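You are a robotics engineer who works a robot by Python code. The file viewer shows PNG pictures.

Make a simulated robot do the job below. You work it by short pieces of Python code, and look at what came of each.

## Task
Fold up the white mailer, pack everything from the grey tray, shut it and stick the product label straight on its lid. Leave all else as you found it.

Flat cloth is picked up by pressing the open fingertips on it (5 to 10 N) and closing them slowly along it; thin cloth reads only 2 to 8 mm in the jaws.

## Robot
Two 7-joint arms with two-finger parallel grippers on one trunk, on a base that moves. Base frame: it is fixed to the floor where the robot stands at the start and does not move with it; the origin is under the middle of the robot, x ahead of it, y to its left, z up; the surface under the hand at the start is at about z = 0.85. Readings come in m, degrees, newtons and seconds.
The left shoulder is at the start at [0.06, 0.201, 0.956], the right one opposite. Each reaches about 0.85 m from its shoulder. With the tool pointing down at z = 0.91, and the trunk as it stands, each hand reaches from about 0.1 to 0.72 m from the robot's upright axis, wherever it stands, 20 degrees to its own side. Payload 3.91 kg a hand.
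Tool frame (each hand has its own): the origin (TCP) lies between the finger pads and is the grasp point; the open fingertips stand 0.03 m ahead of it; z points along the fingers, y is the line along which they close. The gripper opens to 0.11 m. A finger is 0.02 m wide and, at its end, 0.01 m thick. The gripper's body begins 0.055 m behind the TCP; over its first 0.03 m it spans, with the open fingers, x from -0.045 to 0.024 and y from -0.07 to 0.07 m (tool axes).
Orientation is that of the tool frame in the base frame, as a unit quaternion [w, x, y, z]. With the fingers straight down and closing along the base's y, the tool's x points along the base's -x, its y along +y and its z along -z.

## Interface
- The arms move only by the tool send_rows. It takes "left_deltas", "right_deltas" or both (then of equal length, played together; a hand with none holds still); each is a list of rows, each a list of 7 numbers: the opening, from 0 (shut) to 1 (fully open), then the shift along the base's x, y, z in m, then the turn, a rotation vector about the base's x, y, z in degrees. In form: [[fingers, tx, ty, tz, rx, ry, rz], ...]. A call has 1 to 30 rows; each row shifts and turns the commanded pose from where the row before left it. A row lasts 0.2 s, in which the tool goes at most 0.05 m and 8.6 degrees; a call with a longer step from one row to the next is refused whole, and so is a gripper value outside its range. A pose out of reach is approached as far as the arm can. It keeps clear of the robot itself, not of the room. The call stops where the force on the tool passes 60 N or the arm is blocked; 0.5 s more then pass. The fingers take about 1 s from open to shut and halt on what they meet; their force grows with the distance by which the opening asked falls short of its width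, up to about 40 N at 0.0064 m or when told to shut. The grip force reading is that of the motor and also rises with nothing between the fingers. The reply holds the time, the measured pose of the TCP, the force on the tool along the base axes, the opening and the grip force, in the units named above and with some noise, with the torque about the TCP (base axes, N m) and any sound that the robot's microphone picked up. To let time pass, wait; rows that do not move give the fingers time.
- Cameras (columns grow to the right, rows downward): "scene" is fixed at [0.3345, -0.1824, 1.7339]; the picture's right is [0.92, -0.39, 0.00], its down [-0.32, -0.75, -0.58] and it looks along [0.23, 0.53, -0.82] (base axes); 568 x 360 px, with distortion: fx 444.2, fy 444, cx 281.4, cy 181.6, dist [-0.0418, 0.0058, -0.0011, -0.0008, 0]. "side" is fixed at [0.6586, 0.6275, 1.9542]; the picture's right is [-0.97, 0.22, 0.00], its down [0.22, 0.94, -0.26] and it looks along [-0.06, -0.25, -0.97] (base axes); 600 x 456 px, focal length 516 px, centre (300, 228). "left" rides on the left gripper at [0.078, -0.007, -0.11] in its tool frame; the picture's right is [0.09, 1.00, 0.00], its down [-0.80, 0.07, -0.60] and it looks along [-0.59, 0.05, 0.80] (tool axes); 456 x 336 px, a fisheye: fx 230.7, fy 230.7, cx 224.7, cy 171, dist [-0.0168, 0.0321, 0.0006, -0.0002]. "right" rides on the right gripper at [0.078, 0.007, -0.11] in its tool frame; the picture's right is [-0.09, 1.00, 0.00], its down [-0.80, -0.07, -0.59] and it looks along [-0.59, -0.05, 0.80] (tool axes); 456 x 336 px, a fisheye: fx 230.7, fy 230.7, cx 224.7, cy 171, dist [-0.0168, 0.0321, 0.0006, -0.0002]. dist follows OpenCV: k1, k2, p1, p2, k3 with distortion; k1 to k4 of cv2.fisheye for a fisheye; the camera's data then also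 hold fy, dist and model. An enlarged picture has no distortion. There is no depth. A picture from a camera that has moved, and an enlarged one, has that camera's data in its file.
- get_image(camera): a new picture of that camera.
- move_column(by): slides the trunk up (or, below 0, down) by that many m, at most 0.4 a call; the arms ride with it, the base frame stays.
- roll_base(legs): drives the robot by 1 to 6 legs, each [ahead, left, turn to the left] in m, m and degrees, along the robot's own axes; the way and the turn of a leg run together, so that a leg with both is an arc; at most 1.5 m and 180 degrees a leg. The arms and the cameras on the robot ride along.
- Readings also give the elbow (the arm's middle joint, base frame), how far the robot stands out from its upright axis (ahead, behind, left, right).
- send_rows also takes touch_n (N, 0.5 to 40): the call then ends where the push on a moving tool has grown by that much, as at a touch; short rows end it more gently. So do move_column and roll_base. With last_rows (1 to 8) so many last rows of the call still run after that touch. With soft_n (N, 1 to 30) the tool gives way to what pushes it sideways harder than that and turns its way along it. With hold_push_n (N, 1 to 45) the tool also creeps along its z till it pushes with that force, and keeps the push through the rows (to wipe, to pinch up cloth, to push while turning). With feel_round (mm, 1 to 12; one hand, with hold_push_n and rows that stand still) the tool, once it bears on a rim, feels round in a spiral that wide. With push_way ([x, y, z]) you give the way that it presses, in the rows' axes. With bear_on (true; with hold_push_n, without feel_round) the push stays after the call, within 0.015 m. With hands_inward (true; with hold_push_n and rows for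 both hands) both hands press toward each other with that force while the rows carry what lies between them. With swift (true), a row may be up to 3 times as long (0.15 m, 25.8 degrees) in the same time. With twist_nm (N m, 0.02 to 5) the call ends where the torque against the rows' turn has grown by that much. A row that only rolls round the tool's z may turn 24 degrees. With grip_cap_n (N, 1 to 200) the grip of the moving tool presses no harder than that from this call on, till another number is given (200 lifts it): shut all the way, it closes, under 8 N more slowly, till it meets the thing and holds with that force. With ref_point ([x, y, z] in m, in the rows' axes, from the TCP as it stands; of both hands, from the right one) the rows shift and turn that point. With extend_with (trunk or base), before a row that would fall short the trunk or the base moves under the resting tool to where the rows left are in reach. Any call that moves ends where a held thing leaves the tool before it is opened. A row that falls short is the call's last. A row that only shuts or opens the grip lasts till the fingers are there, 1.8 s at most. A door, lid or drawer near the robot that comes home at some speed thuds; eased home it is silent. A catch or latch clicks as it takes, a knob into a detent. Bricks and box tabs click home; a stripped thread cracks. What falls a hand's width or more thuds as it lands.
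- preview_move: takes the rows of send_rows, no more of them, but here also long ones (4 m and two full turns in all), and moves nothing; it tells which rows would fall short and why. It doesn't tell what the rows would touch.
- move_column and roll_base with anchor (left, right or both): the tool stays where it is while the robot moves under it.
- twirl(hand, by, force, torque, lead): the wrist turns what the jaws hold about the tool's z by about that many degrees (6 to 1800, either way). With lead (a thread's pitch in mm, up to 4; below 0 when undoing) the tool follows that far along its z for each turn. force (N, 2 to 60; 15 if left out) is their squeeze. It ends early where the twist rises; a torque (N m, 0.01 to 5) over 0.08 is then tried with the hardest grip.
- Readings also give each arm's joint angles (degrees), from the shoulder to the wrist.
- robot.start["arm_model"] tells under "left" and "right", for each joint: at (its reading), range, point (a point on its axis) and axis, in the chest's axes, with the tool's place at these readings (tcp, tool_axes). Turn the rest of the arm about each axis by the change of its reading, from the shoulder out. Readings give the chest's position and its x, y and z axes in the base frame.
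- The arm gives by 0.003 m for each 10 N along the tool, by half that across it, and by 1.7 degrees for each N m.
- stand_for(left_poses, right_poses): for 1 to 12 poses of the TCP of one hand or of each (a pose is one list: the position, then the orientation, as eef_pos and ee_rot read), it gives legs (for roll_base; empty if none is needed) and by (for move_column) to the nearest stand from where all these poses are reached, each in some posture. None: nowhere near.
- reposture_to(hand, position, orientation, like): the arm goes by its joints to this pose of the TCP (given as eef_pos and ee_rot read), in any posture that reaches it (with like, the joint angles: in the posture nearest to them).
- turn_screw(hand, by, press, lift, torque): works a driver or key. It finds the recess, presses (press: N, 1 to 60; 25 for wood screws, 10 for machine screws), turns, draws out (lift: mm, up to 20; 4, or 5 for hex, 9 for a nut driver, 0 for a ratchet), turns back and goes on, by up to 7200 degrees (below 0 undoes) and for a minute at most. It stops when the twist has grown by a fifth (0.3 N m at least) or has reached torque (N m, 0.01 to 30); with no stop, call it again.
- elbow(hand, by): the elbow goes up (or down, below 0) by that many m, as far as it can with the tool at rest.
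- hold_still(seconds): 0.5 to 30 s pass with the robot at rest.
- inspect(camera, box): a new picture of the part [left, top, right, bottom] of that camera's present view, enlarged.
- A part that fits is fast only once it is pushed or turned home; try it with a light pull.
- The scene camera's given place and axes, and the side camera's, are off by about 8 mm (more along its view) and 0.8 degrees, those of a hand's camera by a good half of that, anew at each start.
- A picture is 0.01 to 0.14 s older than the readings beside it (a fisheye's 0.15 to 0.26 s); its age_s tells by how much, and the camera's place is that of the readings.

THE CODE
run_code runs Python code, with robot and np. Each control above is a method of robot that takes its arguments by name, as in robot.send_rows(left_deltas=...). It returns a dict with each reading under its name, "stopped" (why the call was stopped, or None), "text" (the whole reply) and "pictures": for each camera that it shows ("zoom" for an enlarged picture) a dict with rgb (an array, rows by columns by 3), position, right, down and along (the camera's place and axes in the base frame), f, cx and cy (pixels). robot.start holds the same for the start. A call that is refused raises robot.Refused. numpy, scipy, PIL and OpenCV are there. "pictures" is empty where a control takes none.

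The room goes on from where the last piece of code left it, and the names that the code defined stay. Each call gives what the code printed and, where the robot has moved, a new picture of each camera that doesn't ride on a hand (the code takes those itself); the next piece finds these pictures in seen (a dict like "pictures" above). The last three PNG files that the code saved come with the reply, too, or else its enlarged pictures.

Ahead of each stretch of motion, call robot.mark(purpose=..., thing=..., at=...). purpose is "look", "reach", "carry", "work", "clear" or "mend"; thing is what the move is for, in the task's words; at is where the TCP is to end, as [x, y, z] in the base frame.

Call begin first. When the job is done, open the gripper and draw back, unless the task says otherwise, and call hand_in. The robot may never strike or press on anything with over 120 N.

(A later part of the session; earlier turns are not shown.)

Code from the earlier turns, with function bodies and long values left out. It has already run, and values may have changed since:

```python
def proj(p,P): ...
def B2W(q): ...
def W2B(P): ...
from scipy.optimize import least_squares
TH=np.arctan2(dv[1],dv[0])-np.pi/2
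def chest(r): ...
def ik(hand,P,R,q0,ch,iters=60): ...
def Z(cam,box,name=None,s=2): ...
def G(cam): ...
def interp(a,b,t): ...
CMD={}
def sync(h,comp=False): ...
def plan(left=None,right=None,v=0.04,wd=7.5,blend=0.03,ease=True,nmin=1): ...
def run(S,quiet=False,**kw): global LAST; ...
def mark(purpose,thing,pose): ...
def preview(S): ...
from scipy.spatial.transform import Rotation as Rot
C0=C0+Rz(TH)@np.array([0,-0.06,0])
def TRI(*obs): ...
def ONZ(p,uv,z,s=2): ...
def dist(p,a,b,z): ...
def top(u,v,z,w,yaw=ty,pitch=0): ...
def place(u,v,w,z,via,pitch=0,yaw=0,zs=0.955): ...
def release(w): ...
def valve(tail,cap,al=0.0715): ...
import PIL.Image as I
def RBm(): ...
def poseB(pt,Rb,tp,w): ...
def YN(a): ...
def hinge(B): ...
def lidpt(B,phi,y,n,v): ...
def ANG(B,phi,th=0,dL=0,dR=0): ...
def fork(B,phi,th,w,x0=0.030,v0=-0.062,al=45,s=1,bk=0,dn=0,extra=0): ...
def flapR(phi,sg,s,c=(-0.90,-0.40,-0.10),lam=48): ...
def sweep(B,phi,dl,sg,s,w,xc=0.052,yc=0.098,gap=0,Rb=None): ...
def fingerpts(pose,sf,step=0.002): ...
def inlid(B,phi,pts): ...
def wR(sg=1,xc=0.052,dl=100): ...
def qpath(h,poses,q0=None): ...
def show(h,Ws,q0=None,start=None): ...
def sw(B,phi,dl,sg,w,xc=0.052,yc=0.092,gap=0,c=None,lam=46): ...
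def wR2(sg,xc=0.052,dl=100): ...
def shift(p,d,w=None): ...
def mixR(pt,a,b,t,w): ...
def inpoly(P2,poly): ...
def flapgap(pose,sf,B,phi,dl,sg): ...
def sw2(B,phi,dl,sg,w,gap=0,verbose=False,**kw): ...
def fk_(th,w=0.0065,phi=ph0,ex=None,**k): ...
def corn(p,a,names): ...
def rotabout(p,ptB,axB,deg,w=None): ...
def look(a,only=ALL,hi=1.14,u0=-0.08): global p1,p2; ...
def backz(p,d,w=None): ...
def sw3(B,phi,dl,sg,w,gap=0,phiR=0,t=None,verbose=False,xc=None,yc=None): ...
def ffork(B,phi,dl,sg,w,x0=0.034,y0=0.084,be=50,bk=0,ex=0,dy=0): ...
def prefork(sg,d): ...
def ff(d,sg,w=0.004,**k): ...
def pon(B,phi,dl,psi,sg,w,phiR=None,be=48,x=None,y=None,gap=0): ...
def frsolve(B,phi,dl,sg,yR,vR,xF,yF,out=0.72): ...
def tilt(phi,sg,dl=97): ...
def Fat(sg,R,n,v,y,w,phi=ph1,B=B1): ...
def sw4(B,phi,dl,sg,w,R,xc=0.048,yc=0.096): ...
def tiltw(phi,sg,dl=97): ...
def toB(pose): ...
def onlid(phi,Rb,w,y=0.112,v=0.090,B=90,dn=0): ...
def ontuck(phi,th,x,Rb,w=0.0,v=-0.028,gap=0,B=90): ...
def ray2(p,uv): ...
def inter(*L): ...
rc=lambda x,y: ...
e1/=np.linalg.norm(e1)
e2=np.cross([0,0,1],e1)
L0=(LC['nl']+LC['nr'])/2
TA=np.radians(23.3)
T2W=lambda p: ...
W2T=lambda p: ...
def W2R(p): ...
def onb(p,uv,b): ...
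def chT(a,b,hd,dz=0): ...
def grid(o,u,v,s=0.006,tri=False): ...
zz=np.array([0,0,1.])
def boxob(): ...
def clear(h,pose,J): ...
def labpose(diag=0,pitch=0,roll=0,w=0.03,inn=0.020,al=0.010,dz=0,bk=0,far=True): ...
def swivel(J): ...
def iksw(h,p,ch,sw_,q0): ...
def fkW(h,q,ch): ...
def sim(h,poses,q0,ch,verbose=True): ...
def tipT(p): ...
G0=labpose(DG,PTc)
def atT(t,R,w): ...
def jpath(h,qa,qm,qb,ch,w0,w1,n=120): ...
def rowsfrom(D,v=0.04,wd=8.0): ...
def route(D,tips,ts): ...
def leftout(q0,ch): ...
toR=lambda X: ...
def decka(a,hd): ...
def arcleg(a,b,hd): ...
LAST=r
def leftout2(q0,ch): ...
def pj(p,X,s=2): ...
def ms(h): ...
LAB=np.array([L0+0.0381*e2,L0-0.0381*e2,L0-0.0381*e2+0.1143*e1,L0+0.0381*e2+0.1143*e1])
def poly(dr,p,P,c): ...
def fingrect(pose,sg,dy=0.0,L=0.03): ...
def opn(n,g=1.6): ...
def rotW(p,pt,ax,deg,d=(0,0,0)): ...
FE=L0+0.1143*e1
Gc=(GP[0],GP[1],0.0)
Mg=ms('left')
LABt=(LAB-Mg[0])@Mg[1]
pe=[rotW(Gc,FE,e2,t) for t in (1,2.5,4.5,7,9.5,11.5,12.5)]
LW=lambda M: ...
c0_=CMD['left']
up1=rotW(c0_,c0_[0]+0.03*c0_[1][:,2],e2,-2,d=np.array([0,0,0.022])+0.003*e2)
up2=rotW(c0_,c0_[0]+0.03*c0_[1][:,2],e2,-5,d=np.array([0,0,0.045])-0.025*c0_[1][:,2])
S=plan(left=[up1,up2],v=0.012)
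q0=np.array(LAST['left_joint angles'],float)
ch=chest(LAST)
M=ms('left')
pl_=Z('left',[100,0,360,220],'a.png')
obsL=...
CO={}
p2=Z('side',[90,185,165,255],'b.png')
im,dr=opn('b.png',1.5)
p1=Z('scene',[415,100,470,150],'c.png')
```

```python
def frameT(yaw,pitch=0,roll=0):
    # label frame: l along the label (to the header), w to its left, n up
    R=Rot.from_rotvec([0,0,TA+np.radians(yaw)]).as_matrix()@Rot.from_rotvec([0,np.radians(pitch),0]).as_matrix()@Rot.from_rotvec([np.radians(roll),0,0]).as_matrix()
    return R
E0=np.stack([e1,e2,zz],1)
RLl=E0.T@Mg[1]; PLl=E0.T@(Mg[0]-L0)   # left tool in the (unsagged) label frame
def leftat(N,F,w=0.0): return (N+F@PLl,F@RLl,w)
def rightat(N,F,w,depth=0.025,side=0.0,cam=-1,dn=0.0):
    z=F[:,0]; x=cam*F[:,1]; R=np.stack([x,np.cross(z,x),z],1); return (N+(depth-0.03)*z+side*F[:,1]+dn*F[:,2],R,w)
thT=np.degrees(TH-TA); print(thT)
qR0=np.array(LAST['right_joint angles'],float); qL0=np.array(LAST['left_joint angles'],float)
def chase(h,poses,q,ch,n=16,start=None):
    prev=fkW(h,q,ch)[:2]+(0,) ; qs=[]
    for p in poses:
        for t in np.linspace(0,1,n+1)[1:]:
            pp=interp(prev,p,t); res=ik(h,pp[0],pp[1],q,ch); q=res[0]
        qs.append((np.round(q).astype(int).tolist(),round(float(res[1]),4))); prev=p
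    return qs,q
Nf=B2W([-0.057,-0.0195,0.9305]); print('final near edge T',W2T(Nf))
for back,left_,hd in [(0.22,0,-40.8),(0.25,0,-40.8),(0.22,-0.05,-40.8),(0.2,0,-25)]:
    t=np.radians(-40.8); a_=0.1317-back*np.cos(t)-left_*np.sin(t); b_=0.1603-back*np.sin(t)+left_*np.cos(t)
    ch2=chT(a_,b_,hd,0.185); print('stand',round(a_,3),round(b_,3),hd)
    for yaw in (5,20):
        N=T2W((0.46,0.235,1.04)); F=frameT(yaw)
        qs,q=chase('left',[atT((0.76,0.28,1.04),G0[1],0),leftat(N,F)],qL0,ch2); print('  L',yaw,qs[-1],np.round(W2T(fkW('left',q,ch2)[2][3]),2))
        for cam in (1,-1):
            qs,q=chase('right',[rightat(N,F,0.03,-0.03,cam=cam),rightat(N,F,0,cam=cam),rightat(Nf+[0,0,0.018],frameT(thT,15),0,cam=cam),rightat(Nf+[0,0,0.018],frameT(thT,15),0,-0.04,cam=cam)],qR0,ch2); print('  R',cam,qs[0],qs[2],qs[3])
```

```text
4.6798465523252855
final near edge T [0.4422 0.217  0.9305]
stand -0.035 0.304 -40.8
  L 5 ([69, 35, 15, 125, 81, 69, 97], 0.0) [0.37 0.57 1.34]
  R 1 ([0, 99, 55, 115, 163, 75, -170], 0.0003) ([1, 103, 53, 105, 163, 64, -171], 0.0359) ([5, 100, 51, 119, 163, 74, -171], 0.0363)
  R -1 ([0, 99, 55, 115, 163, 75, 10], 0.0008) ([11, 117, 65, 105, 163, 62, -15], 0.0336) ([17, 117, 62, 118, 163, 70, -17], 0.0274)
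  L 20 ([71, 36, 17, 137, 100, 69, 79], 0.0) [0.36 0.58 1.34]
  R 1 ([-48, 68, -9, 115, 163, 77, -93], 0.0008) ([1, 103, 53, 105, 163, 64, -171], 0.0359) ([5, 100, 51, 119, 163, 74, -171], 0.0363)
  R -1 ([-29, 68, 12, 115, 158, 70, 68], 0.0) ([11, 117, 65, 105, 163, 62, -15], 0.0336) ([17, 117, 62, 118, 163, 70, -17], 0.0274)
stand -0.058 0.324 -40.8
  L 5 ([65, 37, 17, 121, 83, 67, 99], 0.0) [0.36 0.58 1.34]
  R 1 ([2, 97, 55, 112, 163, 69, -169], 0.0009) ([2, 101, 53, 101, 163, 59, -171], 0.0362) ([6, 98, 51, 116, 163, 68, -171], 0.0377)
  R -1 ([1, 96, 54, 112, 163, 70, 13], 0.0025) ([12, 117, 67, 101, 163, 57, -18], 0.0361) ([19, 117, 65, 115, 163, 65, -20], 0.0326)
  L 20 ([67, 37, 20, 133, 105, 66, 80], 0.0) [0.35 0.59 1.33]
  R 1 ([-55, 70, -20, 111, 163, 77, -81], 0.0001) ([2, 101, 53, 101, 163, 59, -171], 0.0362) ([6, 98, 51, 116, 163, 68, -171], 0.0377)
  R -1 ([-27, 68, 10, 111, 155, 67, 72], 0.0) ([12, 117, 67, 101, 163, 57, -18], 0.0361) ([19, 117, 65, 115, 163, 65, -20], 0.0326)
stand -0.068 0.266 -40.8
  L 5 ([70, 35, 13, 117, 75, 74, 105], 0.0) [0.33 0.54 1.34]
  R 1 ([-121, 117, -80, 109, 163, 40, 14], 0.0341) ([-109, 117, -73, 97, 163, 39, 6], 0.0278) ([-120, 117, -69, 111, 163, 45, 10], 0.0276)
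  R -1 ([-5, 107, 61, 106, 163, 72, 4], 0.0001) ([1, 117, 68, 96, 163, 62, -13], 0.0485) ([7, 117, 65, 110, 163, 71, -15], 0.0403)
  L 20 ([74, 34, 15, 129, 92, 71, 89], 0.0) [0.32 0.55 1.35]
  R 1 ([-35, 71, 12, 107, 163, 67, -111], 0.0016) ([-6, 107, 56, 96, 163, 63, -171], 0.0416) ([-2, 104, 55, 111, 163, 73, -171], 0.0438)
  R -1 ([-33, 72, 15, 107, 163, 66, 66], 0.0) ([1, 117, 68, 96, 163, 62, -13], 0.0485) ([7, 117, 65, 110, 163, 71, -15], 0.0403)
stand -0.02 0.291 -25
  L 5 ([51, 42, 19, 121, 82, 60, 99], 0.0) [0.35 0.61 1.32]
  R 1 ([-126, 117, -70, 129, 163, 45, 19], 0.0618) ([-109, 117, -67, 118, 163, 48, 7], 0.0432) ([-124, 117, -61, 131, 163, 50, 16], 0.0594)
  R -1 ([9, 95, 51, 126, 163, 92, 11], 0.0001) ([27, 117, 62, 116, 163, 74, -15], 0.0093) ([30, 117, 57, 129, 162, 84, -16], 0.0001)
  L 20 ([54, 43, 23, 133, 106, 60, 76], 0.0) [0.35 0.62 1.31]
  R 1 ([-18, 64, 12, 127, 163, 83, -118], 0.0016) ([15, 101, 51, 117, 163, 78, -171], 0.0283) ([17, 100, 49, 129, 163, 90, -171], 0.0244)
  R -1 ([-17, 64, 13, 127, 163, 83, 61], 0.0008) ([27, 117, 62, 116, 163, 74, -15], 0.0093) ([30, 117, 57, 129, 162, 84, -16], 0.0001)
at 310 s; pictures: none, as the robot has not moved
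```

```python
from scipy.optimize import minimize
RNG={h:np.array(robot.start['arm_model'][h]['range']) for h in ('left','right')}
def ikn(h,p,ch,qref,q0=None,wq=None):
    wq=np.ones(7) if wq is None else np.array(wq)
    def f(q):
        P,R,J=fkW(h,q,ch); return np.r_[(P-p[0])*2000,np.degrees(Rot.from_matrix(R@p[1].T).as_rotvec())*10,(q-qref)*0.01*wq]
    r=least_squares(f,np.clip(qref if q0 is None else q0,RNG[h][:,0]+3,RNG[h][:,1]-3),bounds=(RNG[h][:,0]+2,RNG[h][:,1]-2)); return r.x,float(np.linalg.norm(r.fun[:6]))
for a_,b_,hd in [(-0.035,0.304,-40.8),(-0.06,0.33,-40.8),(-0.03,0.36,-25),(-0.05,0.40,-20)]:
    ch2=chT(a_,b_,hd,0.185); print('stand',a_,b_,hd)
    for yaw in (5,15):
        N=T2W((0.46,0.235,1.04)); F=frameT(yaw)
        for cam in (1,-1):
            q,e=ikn('right',rightat(N,F,0.03,cam=cam),ch2,np.array([20,10,0,120,0,-50,0.]),wq=[1,1,1,1,1,.2,.2])
            qs,q2=chase('right',[rightat(Nf+[0,0,0.018],frameT(thT,15),0,cam=cam),rightat(Nf+[0,0,0.018],frameT(thT,15),0,-0.04,cam=cam)],q,ch2)
            print('  R',yaw,cam,np.round(q).astype(int),round(e,2),qs,'elb',np.round(W2T(fkW('right',q2,ch2)[2][3]),2))
```

```text
stand -0.035 0.304 -40.8
  R 5 1 [-31  76  23 104  -1 -73  53] 0.0 [([-29, 80, 20, 105, 4, -65, 52], 0.0), ([-28, 76, 21, 118, 4, -74, 52], 0.0)] elb [0.17 0.01 1.27]
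  R 5 -1 [ -33   75   21  104    0  -73 -125] 0.0 [([-31, 80, 18, 105, 4, -65, -126], 0.0), ([-30, 75, 18, 118, 5, -74, -125], 0.0)] elb [0.17 0.02 1.28]
  R 15 1 [-28  74  21 104 -14 -65  59] 0.0 [([-30, 80, 19, 105, 4, -65, 53], 0.0001), ([-29, 76, 19, 118, 5, -74, 54], 0.0)] elb [0.17 0.02 1.28]
  R 15 -1 [ -30   73   18  104  -14  -65 -118] 0.0 [([-32, 79, 16, 105, 5, -65, -124], 0.0001), ([-32, 75, 17, 118, 5, -74, -123], 0.0)] elb [0.17 0.03 1.28]
stand -0.06 0.33 -40.8
  R 5 1 [-29  75  21 100  -4 -68  55] 0.0 [([-27, 79, 18, 100, 1, -59, 54], 0.0), ([-25, 74, 18, 115, 1, -68, 54], 0.0)] elb [0.14 0.02 1.28]
  R 5 -1 [ -31   75   19  100   -3  -68 -123] 0.0 [([-29, 79, 16, 100, 1, -59, -124], 0.0), ([-28, 74, 16, 115, 1, -68, -123], 0.0)] elb [0.14 0.03 1.28]
  R 15 1 [-25  74  19 100 -18 -60  63] 0.0 [([-28, 79, 16, 100, 1, -59, 56], 0.0001), ([-27, 74, 16, 115, 1, -68, 56], 0.0)] elb [0.14 0.03 1.28]
  R 15 -1 [ -27   73   16  100  -18  -61 -115] 0.0 [([-30, 78, 14, 100, 1, -59, -121], 0.0001), ([-29, 73, 14, 115, 2, -68, -121], 0.0)] elb [0.14 0.04 1.29]
stand -0.03 0.36 -25
  R 5 1 [-13  66  17 118  -5 -81  56] 0.0 [([-11, 71, 14, 118, -2, -73, 57], 0.0), ([-10, 68, 13, 131, -2, -83, 56], 0.0)] elb [0.22 0.03 1.28]
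  R 5 -1 [ -16   65   15  118   -4  -81 -121] 0.0 [([-13, 70, 11, 118, -2, -73, -121], 0.0), ([-12, 68, 11, 131, -2, -83, -121], 0.0)] elb [0.22 0.04 1.29]
  R 15 1 [ -9  63  14 118 -19 -73  62] 0.0 [([-11, 71, 13, 118, -2, -73, 57], 0.0001), ([-10, 68, 13, 131, -2, -83, 57], 0.0)] elb [0.22 0.03 1.28]
  R 15 -1 [ -12   63   12  118  -18  -74 -116] 0.0 [([-13, 70, 11, 118, -2, -73, -121], 0.0001), ([-12, 68, 11, 131, -2, -83, -121], 0.0)] elb [0.22 0.04 1.29]
stand -0.05 0.4 -20
  R 5 1 [ -5  61  13 119 -10 -79  60] 0.0 [([-3, 66, 9, 118, -8, -70, 60], 0.0), ([-1, 63, 9, 131, -9, -79, 60], 0.0)] elb [0.2  0.04 1.29]
  R 5 -1 [  -8   61   11  119   -9  -79 -118] 0.0 [([-5, 66, 7, 118, -7, -70, -117], 0.0), ([-3, 62, 6, 131, -9, -80, -118], 0.0)] elb [0.2  0.05 1.3 ]
  R 15 1 [ -2  59  11 118 -25 -71  67] 0.0 [([-3, 66, 9, 118, -8, -70, 61], 0.0001), ([-2, 63, 8, 131, -9, -79, 60], 0.0)] elb [0.2  0.05 1.29]
  R 15 -1 [  -4   58    8  118  -24  -72 -111] 0.0 [([-5, 66, 7, 118, -7, -70, -117], 0.0001), ([-4, 62, 6, 131, -9, -80, -117], 0.0)] elb [0.21 0.06 1.3 ]
at 310 s; pictures: none, as the robot has not moved
```

```python
ch=chest(LAST); hdW=np.radians(LAST['robot x, y, heading'][2]); fw=np.array([np.cos(hdW),np.sin(hdW),0])
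YH=8; NH=T2W((0.455,0.228,1.035)); FH=frameT(YH)
def two(DL,DR,n):
    st=np.r_[0.5,np.ones(n-2),0.5]; s=np.cumsum(st)/st.sum()
    pick=lambda D,x:(lambda i:interp(D[i],D[i+1],x*(len(D)-1)-i))(min(len(D)-2,int(x*(len(D)-1))))
    return {'left':[pick(DL,x) for x in s],'right':[pick(DR,x) for x in s]}
Ns=NH+0.24*fw
LH=leftat(Ns,FH); RHp=rightat(Ns,FH,0.03,-0.04,cam=1); RH=rightat(Ns,FH,0.03,cam=1)
qh,e=ikn('right',RHp,ch,np.array([-29,75,21,105,-4,-68,55.]))
DR=jpath('right',qR0,(qR0+qh)/2,qh,ch,0,0.03); DR[0]=CMD['right']
DL=[interp(CMD['left'],LH,t) for t in np.linspace(0,1,60)]
S=two(DL,DR,22)
for d_ in (-0.02,0.0,0.01,0.02,0.025): S['left'].append(LH); S['right'].append(rightat(Ns,FH,0.03,d_,cam=1))
S['left'].append(LH); S['right'].append(rightat(Ns,FH,0.0,0.025,cam=1))
q=qR0.copy()
for p in S['right']:
    res=ik('right',p[0],p[1],q,ch); q=res[0]; print(np.round(W2T(p[0]+0.03*p[1][:,2]-0.24*fw),3),np.round(q).astype(int),round(float(res[1]),4))
preview(S)
```

```text
[0.129 0.053 1.148] [-27 -22 -21 143  37  32  10] 0.0
[0.143 0.038 1.136] [-26 -17 -19 142  36  27  12] 0.0
[0.157 0.024 1.125] [-25 -13 -16 141  34  22  14] 0.0
[0.173 0.012 1.116] [-25  -8 -14 139  32  16  16] 0.0
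[0.19  0.003 1.109] [-25  -3 -12 138  30  11  18] 0.0001
[ 0.209 -0.004  1.102] [-26   1 -11 137  27   5  21] 0.0001
[ 0.228 -0.008  1.096] [-27   6  -9 136  27   0  20] 0.0
[ 0.248 -0.008  1.091] [-24  10  -5 134  27  -6  21] 0.0
[ 0.269 -0.005  1.086] [-22  15  -1 133  24 -12  23] 0.0
[0.29  0.002 1.081] [-22  19   2 132  22 -17  24] 0.0
[0.311 0.012 1.075] [-21  24   5 131  20 -23  26] 0.0
[0.331 0.025 1.07 ] [-21  29   8 129  17 -28  28] 0.0
[0.349 0.042 1.065] [-20  34  10 128  15 -34  30] 0.0
[0.366 0.06  1.06 ] [-20  38  12 127  12 -39  32] 0.0
[0.381 0.081 1.055] [-20  43  14 125   9 -45  35] 0.0
[0.393 0.103 1.051] [-20  48  16 124   6 -50  37] 0.0
[0.403 0.126 1.046] [-20  53  18 123   3 -55  39] 0.0
[0.41  0.149 1.043] [-20  58  20 122   0 -60  41] 0.0
[0.415 0.172 1.04 ] [-21  62  21 120  -3 -65  44] 0.0
[0.417 0.193 1.038] [-21  67  23 119  -6 -71  46] 0.0
[0.416 0.213 1.036] [-21  72  24 118  -9 -76  49] 0.0
[0.415 0.222 1.035] [-21  74  25 117 -10 -79  50] 0.0
[0.435 0.225 1.035] [-22  75  25 113 -10 -75  51] 0.0
[0.455 0.228 1.035] [-23  75  25 109  -9 -72  51] 0.0
[0.465 0.229 1.035] [-23  76  25 107  -9 -71  51] 0.0001
[0.475 0.231 1.035] [-24  76  26 105  -9 -69  51] 0.0001
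[0.48  0.231 1.035] [-24  77  26 104  -9 -68  51] 0.0
[0.48  0.231 1.035] [-24  77  26 104  -9 -68  51] 0.0
preview: every row is in reach
at 310 s; pictures: scene, side
```

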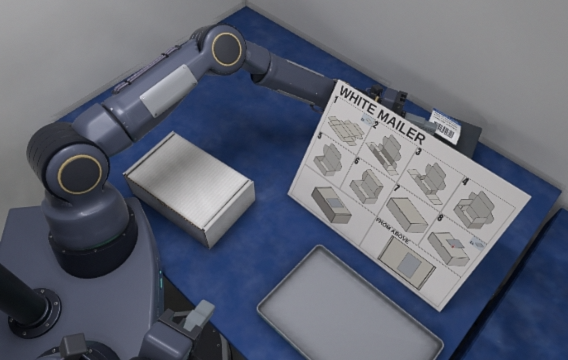

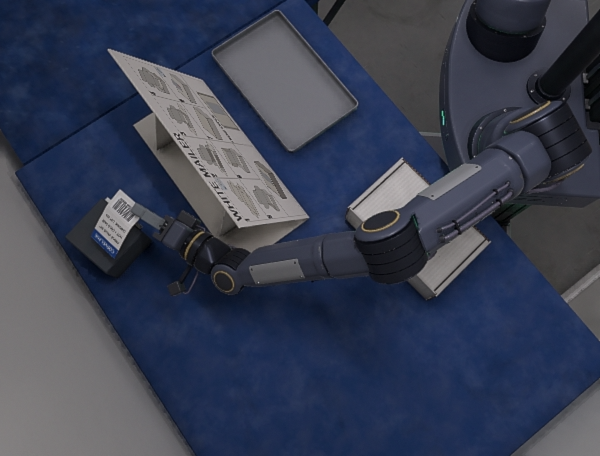

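```python
Rout=frameT(12)@RLl
OUT=atT((0.925,0.135,1.03),Rout,0.0)
S=plan(left=[atT((0.932,0.0,1.015),mixR(CMD['left'][1],Rout,0.5) if False else interp(CMD['left'],OUT,0.5)[1],0.0),OUT],v=0.03)
q0=np.array(LAST['left_joint angles'],float); ch=chest(LAST); qe=sim('left',S['left'],q0,ch)
mark('carry','product label',OUT)
run(S)
M=ms('left')
pl_=Z('left',[100,0,360,220],'a.png')
im,dr=opn('a.png'); poly(dr,pl_,LW(M),(255,0,0)); im.save('a.png')
```

```text
0 [ 0.941 -0.093  0.998] [ 36  70  17  53  84  46 138] 0.0002 sw 34
1 [ 0.939 -0.066  1.003] [ 38  67  17  56  84  48 137] 0.0 sw 33
2 [ 0.936 -0.04   1.008] [ 41  65  17  59  83  50 136] 0.0 sw 32
3 [ 0.933 -0.013  1.012] [ 43  63  16  61  82  53 136] 0.0 sw 31
4 [0.931 0.014 1.016] [ 46  61  16  63  81  56 135] 0.0 sw 30
5 [0.93  0.041 1.02 ] [ 48  59  15  64  80  58 136] 0.0 sw 28
6 [0.928 0.068 1.023] [ 51  58  14  64  79  61 136] 0.0 sw 27
7 [0.927 0.095 1.026] [ 53  57  14  64  77  64 136] 0.0 sw 25
8 [0.926 0.122 1.029] [ 55  56  13  63  76  67 137] 0.0 sw 24
9 [0.925 0.135 1.03 ] [ 56  56  13  63  76  69 137] 0.0 sw 23
{'fore-sheet': (0.04, 0)}
t 312.1 stopped: None | left joints allow a turn about the tool's z of: [360.0, -30.0]
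left tipB [ 0.4167 -0.1379  1.03  ] F [ 0.3 -0.3 -0.5] T [-0.03  0.01  0.05] w 0.0 gf 39.1 err mm [-0.8  2.7  0.1] 0.3deg elb [0.127 0.139 1.24 ] q [ 57  56  13  64  75  68 138]
at 312 s; pictures: scene, side, a.png
```

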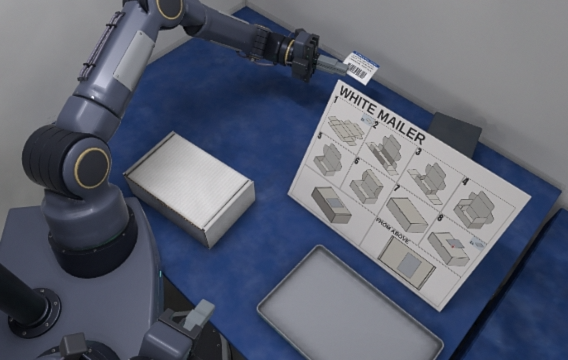

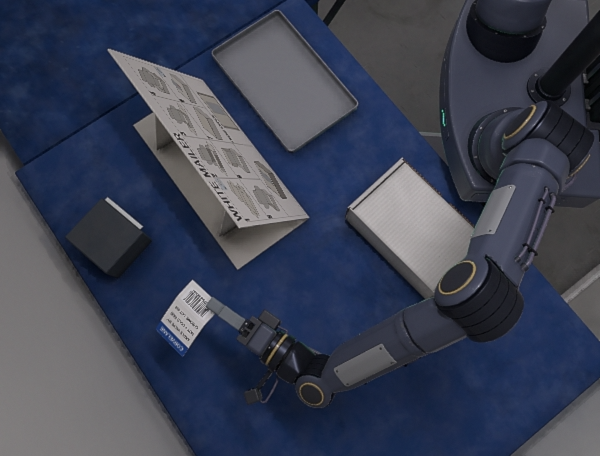

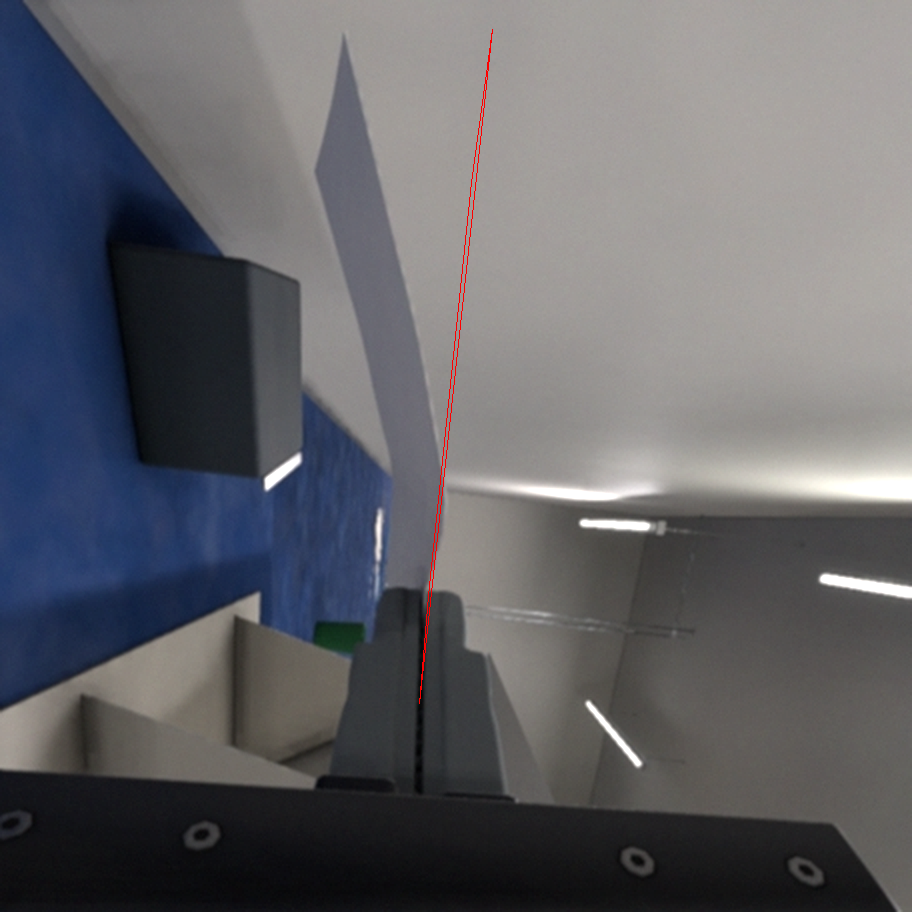

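```python
hdW=np.radians(LAST['robot x, y, heading'][2]); fw=np.array([np.cos(hdW),np.sin(hdW),0])
robot.mark(purpose='carry',thing='product label',at=[float(x) for x in CMD['left'][0]-0.225*fw])
r=robot.roll_base(legs=[[-0.225,0,0]]); LAST=r; print(r['text'])
sync('left'); sync('right')
print(np.round(W2T(np.r_[LAST['robot x, y, heading'][:2],0]),4), LAST['robot x, y, heading'][2]-np.degrees(TA),CMD['left'][2],CMD['right'][2])
M=ms('left')
pl_=Z('left',[100,0,360,220],'a.png')
im,dr=opn('a.png'); poly(dr,pl_,LW(M),(255,0,0)); im.save('a.png')
```

```text
t: 313.9
left_eef_pos: [0.5621, 0.5771, 1.0308]
left_ee_rot: [0.649, 0.67, 0.263, 0.246]
left_contact_force: [0.4, 0.1, -0.7]
left_wrist_torque: [-0.01, 0.01, 0.0]
left_gripper_width: 0.0
left_finger_force: 39.1
left_joint angles: [56.8, 55.7, 13.3, 63.5, 75.4, 68.4, 137.4]
left_elbow: [0.1913, 0.6638, 1.2443]
right_eef_pos: [0.0853, 0.079, 1.1703]
right_ee_rot: [0.153, 0.404, 0.773, 0.465]
right_contact_force: [-1.2, -0.2, 0.9]
right_wrist_torque: [0.0, 0.03, 0.03]
right_gripper_width: 0.0002
right_finger_force: 31.2
right_joint angles: [-27.2, -24.0, -22.8, 143.8, 38.3, 35.0, 9.3]
right_elbow: [-0.3208, -0.0665, 1.4109]
trunk travel left (down, up): [-0.586, 0.004]
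robot x, y, heading: [-0.1548, 0.269, -17.3]
stands out: [0.623, 0.287, 0.679, 0.438]
chest position: [-0.1522, 0.2658, 1.1422]
chest axes: [[0.9549, -0.2969, -0.0019], [0.2969, 0.9549, -0.0009], [0.0021, 0.0003, 1.0]]
[-0.0358  0.3083  0.    ] -40.6 0.0 0.0
at 314 s; pictures: scene, side, a.png
```

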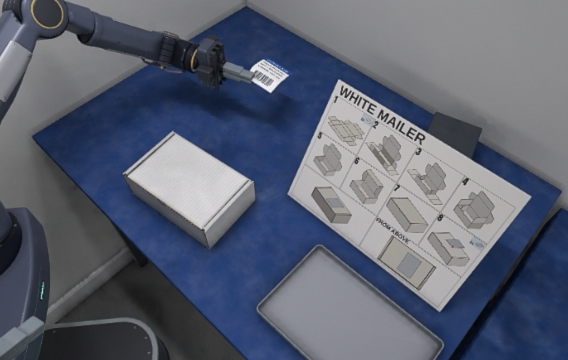

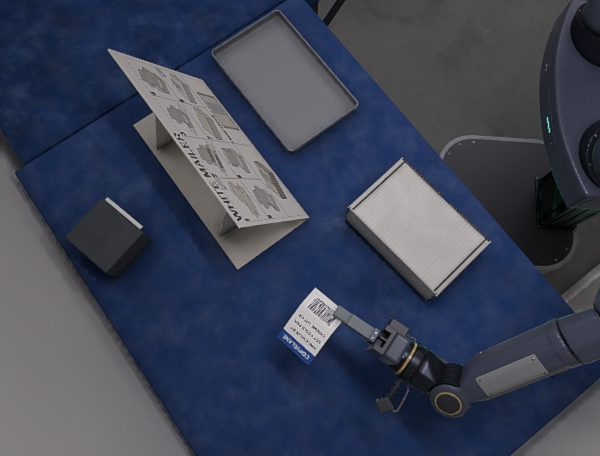

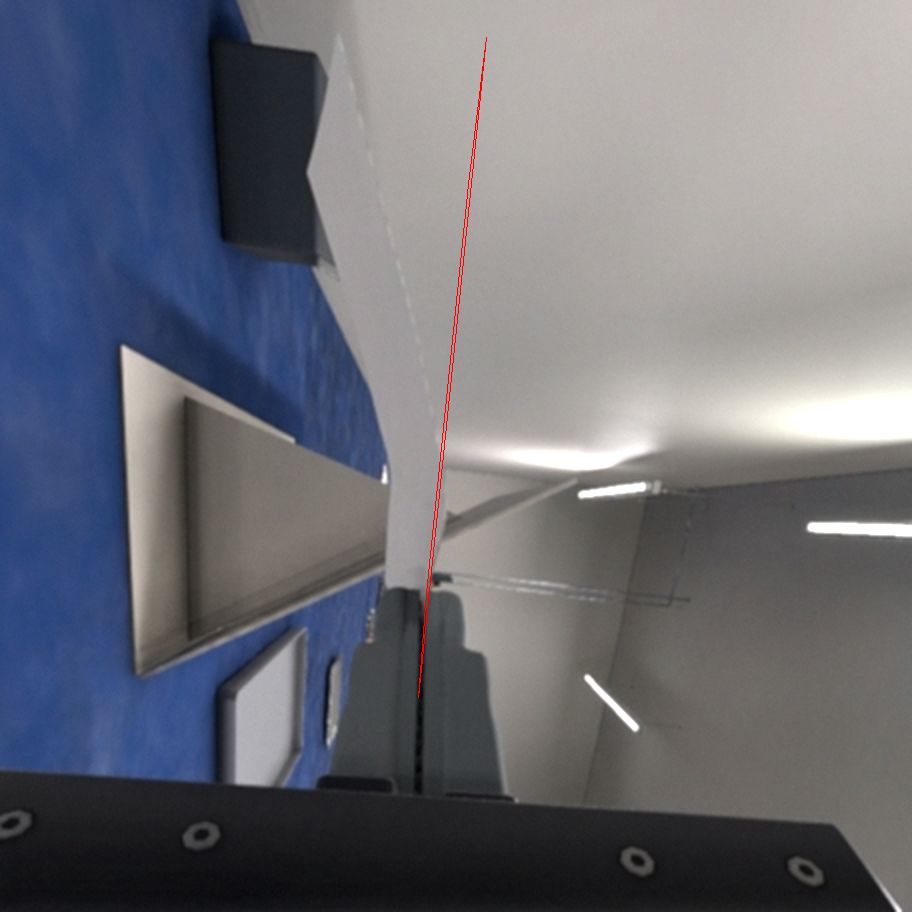

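```python
pS=Z('scene',[110,120,270,260],'a.png'); pD=Z('side',[335,148,505,308],'b.png')
im,dr=opn('b.png',1.5); im.save('b.png')
pLd=Z('side',[265,280,355,370]); pLs=Z('scene',[235,45,305,105])
W_=I.new('RGB',(1200+1136,912)); 
W_.paste(I.fromarray(np.clip(pLd['rgb']*1.5,0,255).astype(np.uint8)).resize((pLd['rgb'].shape[1]*2,pLd['rgb'].shape[0]*2),I.LANCZOS),(0,0))
W_.paste(I.fromarray(pLs['rgb']).resize((pLs['rgb'].shape[1]*2,pLs['rgb'].shape[0]*2),I.LANCZOS),(1200,0)); W_.save('c.png')
```

```text
at 314 s; pictures: a.png, b.png
```

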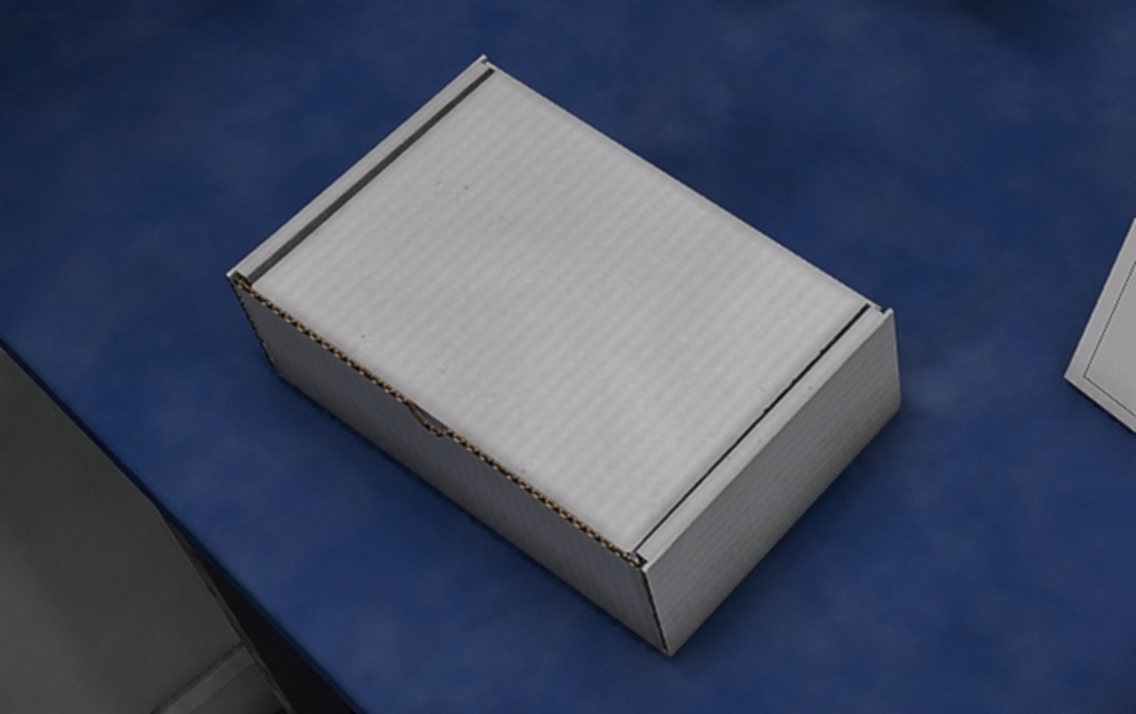

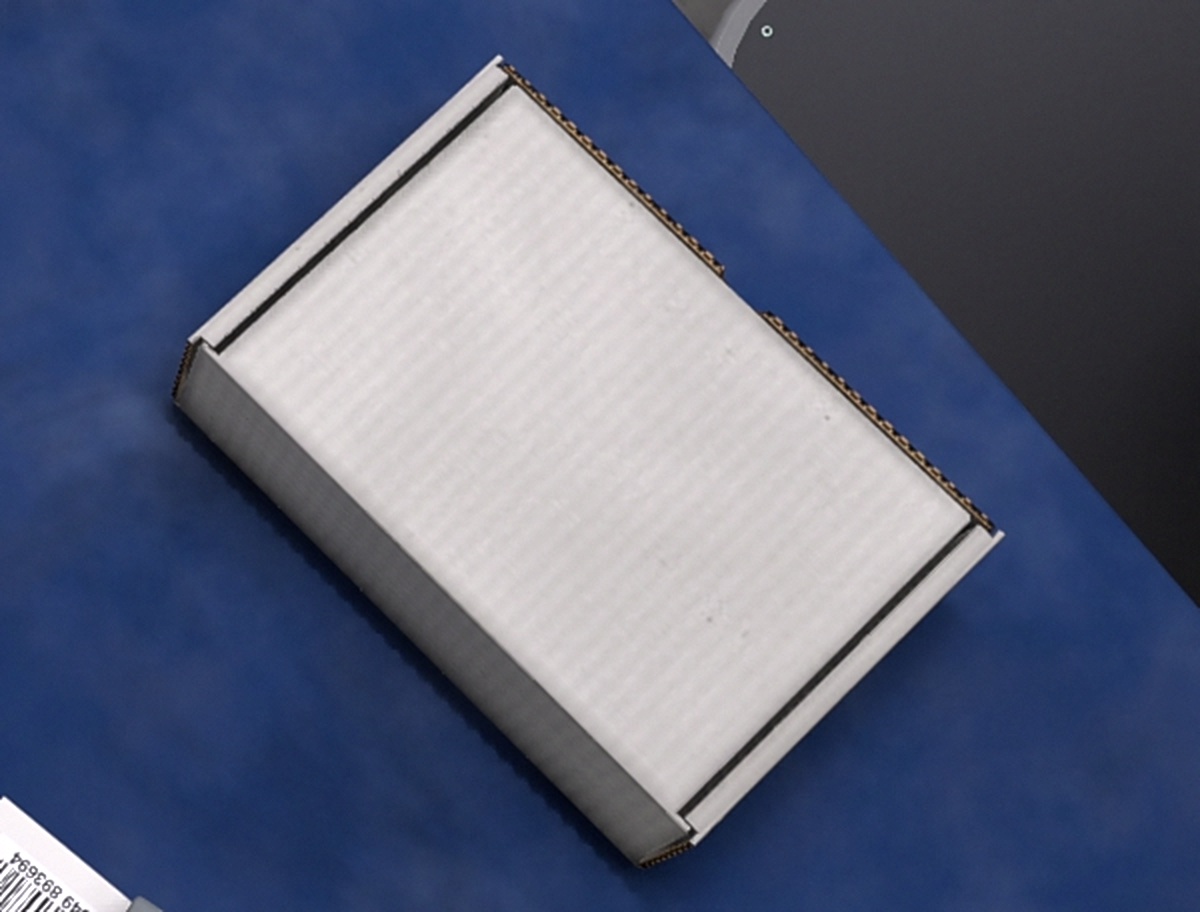

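```python
oc={'FL':((228,274),(1004,535)),'BL':((483,55),(695,844)),'BR':((891,309),(190,338)),'FR':((646,571),(498,56)),
    'lBL':((494,71),(683,815)),'lBR':((866,304),(220,353)),'lFL':((252,286),(971,521)),'lFR':((633,553),(514,84))}
BC={}
for k,(a,b) in oc.items():
    X,res=TRI((pS,a),(pD,b)); BC[k]=X; print(k,np.round(W2B(X),4),round(res,4))
def yawof(d): return np.degrees(np.arctan2(d[1],d[0]))
print('yaws',[round(x,2) for x in (yawof(BC['FL']-BC['FR'])-90,yawof(BC['BL']-BC['BR'])-90,yawof(BC['lBL']-BC['lBR'])-90,yawof(BC['lFL']-BC['lFR'])-90,yawof(BC['BL']-BC['FL']),yawof(BC['BR']-BC['FR']))],np.degrees(TH))
print('centre',np.mean([BC[k] for k in ('FL','BL','BR','FR')],0),np.mean([BC[k] for k in ('lFL','lBL','lBR','lFR')],0),C0)
q0L=np.array(LAST['left_joint angles'],float); q0R=np.array(LAST['right_joint angles'],float); ch=chest(LAST)
YH=8; NH=T2W((0.462,0.228,1.035)); FH=frameT(YH)
LH=leftat(NH,FH); RHp=rightat(NH,frameT(YH,0,8),0.036,-0.025,cam=1,dn=-0.003)
qh,e=ikn('right',RHp,ch,np.array([-25,75,23,108,-6,-72,53.]))
DR=jpath('right',q0R,(q0R+qh)/2,qh,ch,0,0.036); DR[0]=CMD['right']; DR[-1]=RHp
DL=[interp(CMD['left'],LH,t) for t in np.linspace(0,1,60)]
S=two(DL,DR,21)
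sim('left',S['left'],q0L,ch); sim('right',S['right'],q0R,ch); preview(S)
print(max(np.linalg.norm(a[0]-b[0]) for a,b in zip(S['right'][:-1],S['right'][1:])),max(np.degrees(Rot.from_matrix(a[1]@b[1].T).magnitude()) for a,b in zip([CMD['right']]+S['right'][:-1],S['right'])))
```

```text
FL [-0.0819  0.1193  0.9302] 0.0003
BL [0.0776 0.1248 0.9303] 0.0001
BR [ 0.0856 -0.1234  0.9318] 0.0002
FR [-0.0737 -0.129   0.9302] 0.0
lBL [0.0738 0.1146 0.9296] 0.0007
lBR [ 0.0812 -0.1124  0.9309] 0.0
lFL [-0.0785  0.1084  0.9268] 0.0001
lFR [-0.0708 -0.1178  0.9285] 0.0006
yaws [np.float64(29.87), np.float64(29.85), np.float64(29.84), np.float64(29.92), np.float64(29.97), np.float64(30.02)] 27.979846552325288
centre [0.3641 0.4172 0.9306] [0.3636 0.4172 0.9289] [0.3615 0.4181 0.    ]
0 [0.747 0.278 1.03 ] [ 57  55  13  65  76  68 136] 0.0001 sw 24
1 [0.733 0.277 1.03 ] [ 58  53  14  70  76  68 134] 0.0 sw 24
2 [0.719 0.275 1.03 ] [ 59  52  14  74  77  68 131] 0.0 sw 24
3 [0.705 0.273 1.031] [ 59  50  15  77  77  67 129] 0.0 sw 24
4 [0.69  0.271 1.031] [ 60  49  15  81  78  67 127] 0.0 sw 24
5 [0.676 0.27  1.031] [ 61  48  15  85  79  67 124] 0.0 sw 24
6 [0.662 0.268 1.031] [ 61  46  15  88  79  67 122] 0.0002 sw 24
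7 [0.648 0.266 1.032] [ 62  45  16  91  80  67 120] 0.0002 sw 24
8 [0.634 0.264 1.032] [ 62  44  16  95  80  67 118] 0.0002 sw 24
9 [0.62  0.263 1.032] [ 63  43  16  98  81  67 116] 0.0002 sw 24
10 [0.605 0.261 1.032] [ 64  42  16 101  82  67 113] 0.0002 sw 24
11 [0.591 0.259 1.033] [ 64  41  16 104  82  67 111] 0.0002 sw 23
12 [0.577 0.257 1.033] [ 65  40  17 107  83  67 109] 0.0002 sw 23
13 [0.563 0.256 1.033] [ 65  39  17 109  83  67 107] 0.0002 sw 23
14 [0.549 0.254 1.033] [ 66  39  17 112  83  67 105] 0.0002 sw 23
15 [0.535 0.252 1.034] [ 66  38  17 115  84  67 103] 0.0002 sw 23
16 [0.52  0.251 1.034] [ 67  38  17 118  84  67 101] 0.0 sw 23
17 [0.506 0.249 1.034] [ 67  37  17 120  85  67  98] 0.0 sw 22
18 [0.492 0.247 1.034] [ 68  37  17 123  85  67  96] 0.0 sw 22
19 [0.478 0.245 1.035] [ 68  36  17 126  85  67  94] 0.0 sw 22
20 [0.471 0.244 1.035] [ 69  36  17 127  85  68  93] 0.0001 sw 22
{}
0 [0.141 0.04  1.149] [-27 -21 -21 143  37  32  10] 0.0 sw -38
1 [0.157 0.024 1.136] [-26 -16 -18 142  35  27  12] 0.0 sw -33
2 [0.173 0.011 1.125] [-25 -11 -15 140  33  21  14] 0.0 sw -29
3 [ 0.191 -0.001  1.115] [-25  -6 -13 139  31  15  17] 0.0001 sw -26
4 [ 0.21  -0.009  1.107] [-25  -2 -11 137  28  10  20] 0.0 sw -23
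5 [ 0.231 -0.014  1.1  ] [-27   3 -10 136  27   4  21] 0.0001 sw -21
6 [ 0.253 -0.015  1.093] [-25   8  -6 134  29  -2  19] 0.0 sw -20
7 [ 0.276 -0.012  1.087] [-22  13   0 133  27  -8  20] 0.0 sw -20
8 [ 0.299 -0.005  1.081] [-20  18   4 131  25 -14  22] 0.0 sw -21
9 [0.321 0.006 1.074] [-19  24   8 130  22 -20  24] 0.0 sw -22
10 [0.343 0.02  1.068] [-18  29  11 128  20 -25  26] 0.0 sw -23
11 [0.363 0.038 1.062] [-18  34  14 127  17 -31  29] 0.0 sw -25
12 [0.382 0.058 1.055] [-17  39  16 125  14 -37  31] 0.0 sw -27
13 [0.398 0.081 1.05 ] [-17  45  18 124  10 -42  33] 0.0 sw -30
14 [0.411 0.105 1.045] [-17  50  21 122   7 -48  36] 0.0 sw -33
15 [0.422 0.129 1.041] [-17  55  23 121   4 -53  39] 0.0 sw -36
16 [0.43  0.153 1.037] [-17  60  25 119   0 -58  41] 0.0 sw -39
17 [0.435 0.176 1.035] [-18  66  26 118  -3 -64  44] 0.0 sw -42
18 [0.438 0.198 1.033] [-18  71  28 117  -6 -69  47] 0.0 sw -45
19 [0.438 0.217 1.032] [-18  76  30 115  -9 -74  50] 0.0 sw -49
20 [0.437 0.225 1.032] [-19  78  31 114 -10 -77  52] 0.0 sw -51
{}
preview: every row is in reach
0.027394212494748004 6.4399553993603655
at 314 s; pictures: scene, side
```

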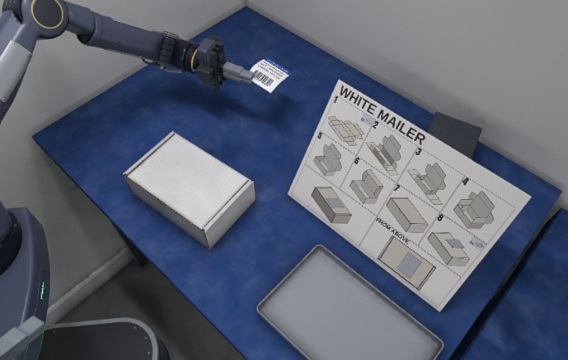

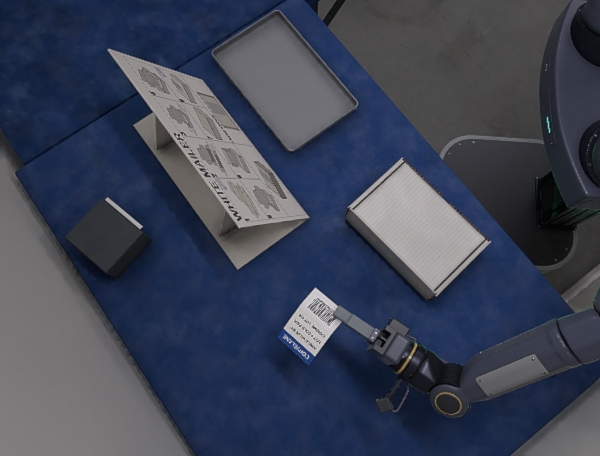

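```python
TH=np.radians(29.9); C0=np.array([0.3641,0.4172,0.0]); thT=np.degrees(TH-TA); print(np.round(W2B(BC['FL']),4),np.round(W2B(BC['BR']),4),thT)
mark('carry','product label',LH)
run(S)
ML=ms('left'); MR=ms('right')
ctr=NH+0.04*FH[:,0]
def zc(cam,X,hw,hh,name=None):
    g=G(cam); u=np.array(proj(g,np.array(X))).reshape(-1); return Z(cam,[int(u[0]-hw),int(u[1]-hh),int(u[0]+hw),int(u[1]+hh)],name)
p1=zc('scene',ctr,80,50,'a.png'); p2=zc('side',ctr,75,57,'b.png'); pr_=Z('right',[110,10,350,230],'c.png')
im,dr=opn('b.png',1.4); poly(dr,p2,LW(ML),(255,0,0)); im.save('b.png')
im,dr=opn('c.png',1.2); poly(dr,pr_,LW(ML),(255,0,0)); poly(dr,pr_,fingrect(MR,1),(0,255,0)); poly(dr,pr_,fingrect(MR,-1),(0,255,0)); im.save('c.png')
```

```text
[-0.0797  0.1241  0.9302] [ 0.0797 -0.124   0.9318] 6.599999999999997
t 318.5 stopped: None | left joints allow a turn about the tool's z of: [260.0, -80.0] | right joints allow a turn about the tool's z of: [170.0, -220.0]
left tipB [-0.0282  0.009   1.0375] F [ 0.2 -0.   0. ] T [0.   0.01 0.02] w 0.0 gf 39.6 err mm [-0.3  0.5  2.6] 0.2deg elb [-0.094  0.345  1.336] q [ 68  36  16 127  86  68  93]
right tipB [-0.064  -0.0051  1.0327] F [0.  0.8 0.7] T [ 0.   -0.01 -0.01] w 0.0359 gf 0.1 err mm [-0.5  2.   0.8] 0.4deg elb [-0.36  -0.214  1.264] q [-23  76  27 115  -8 -78  57]
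at 318 s; pictures: scene, side, a.png, b.png, c.png
```

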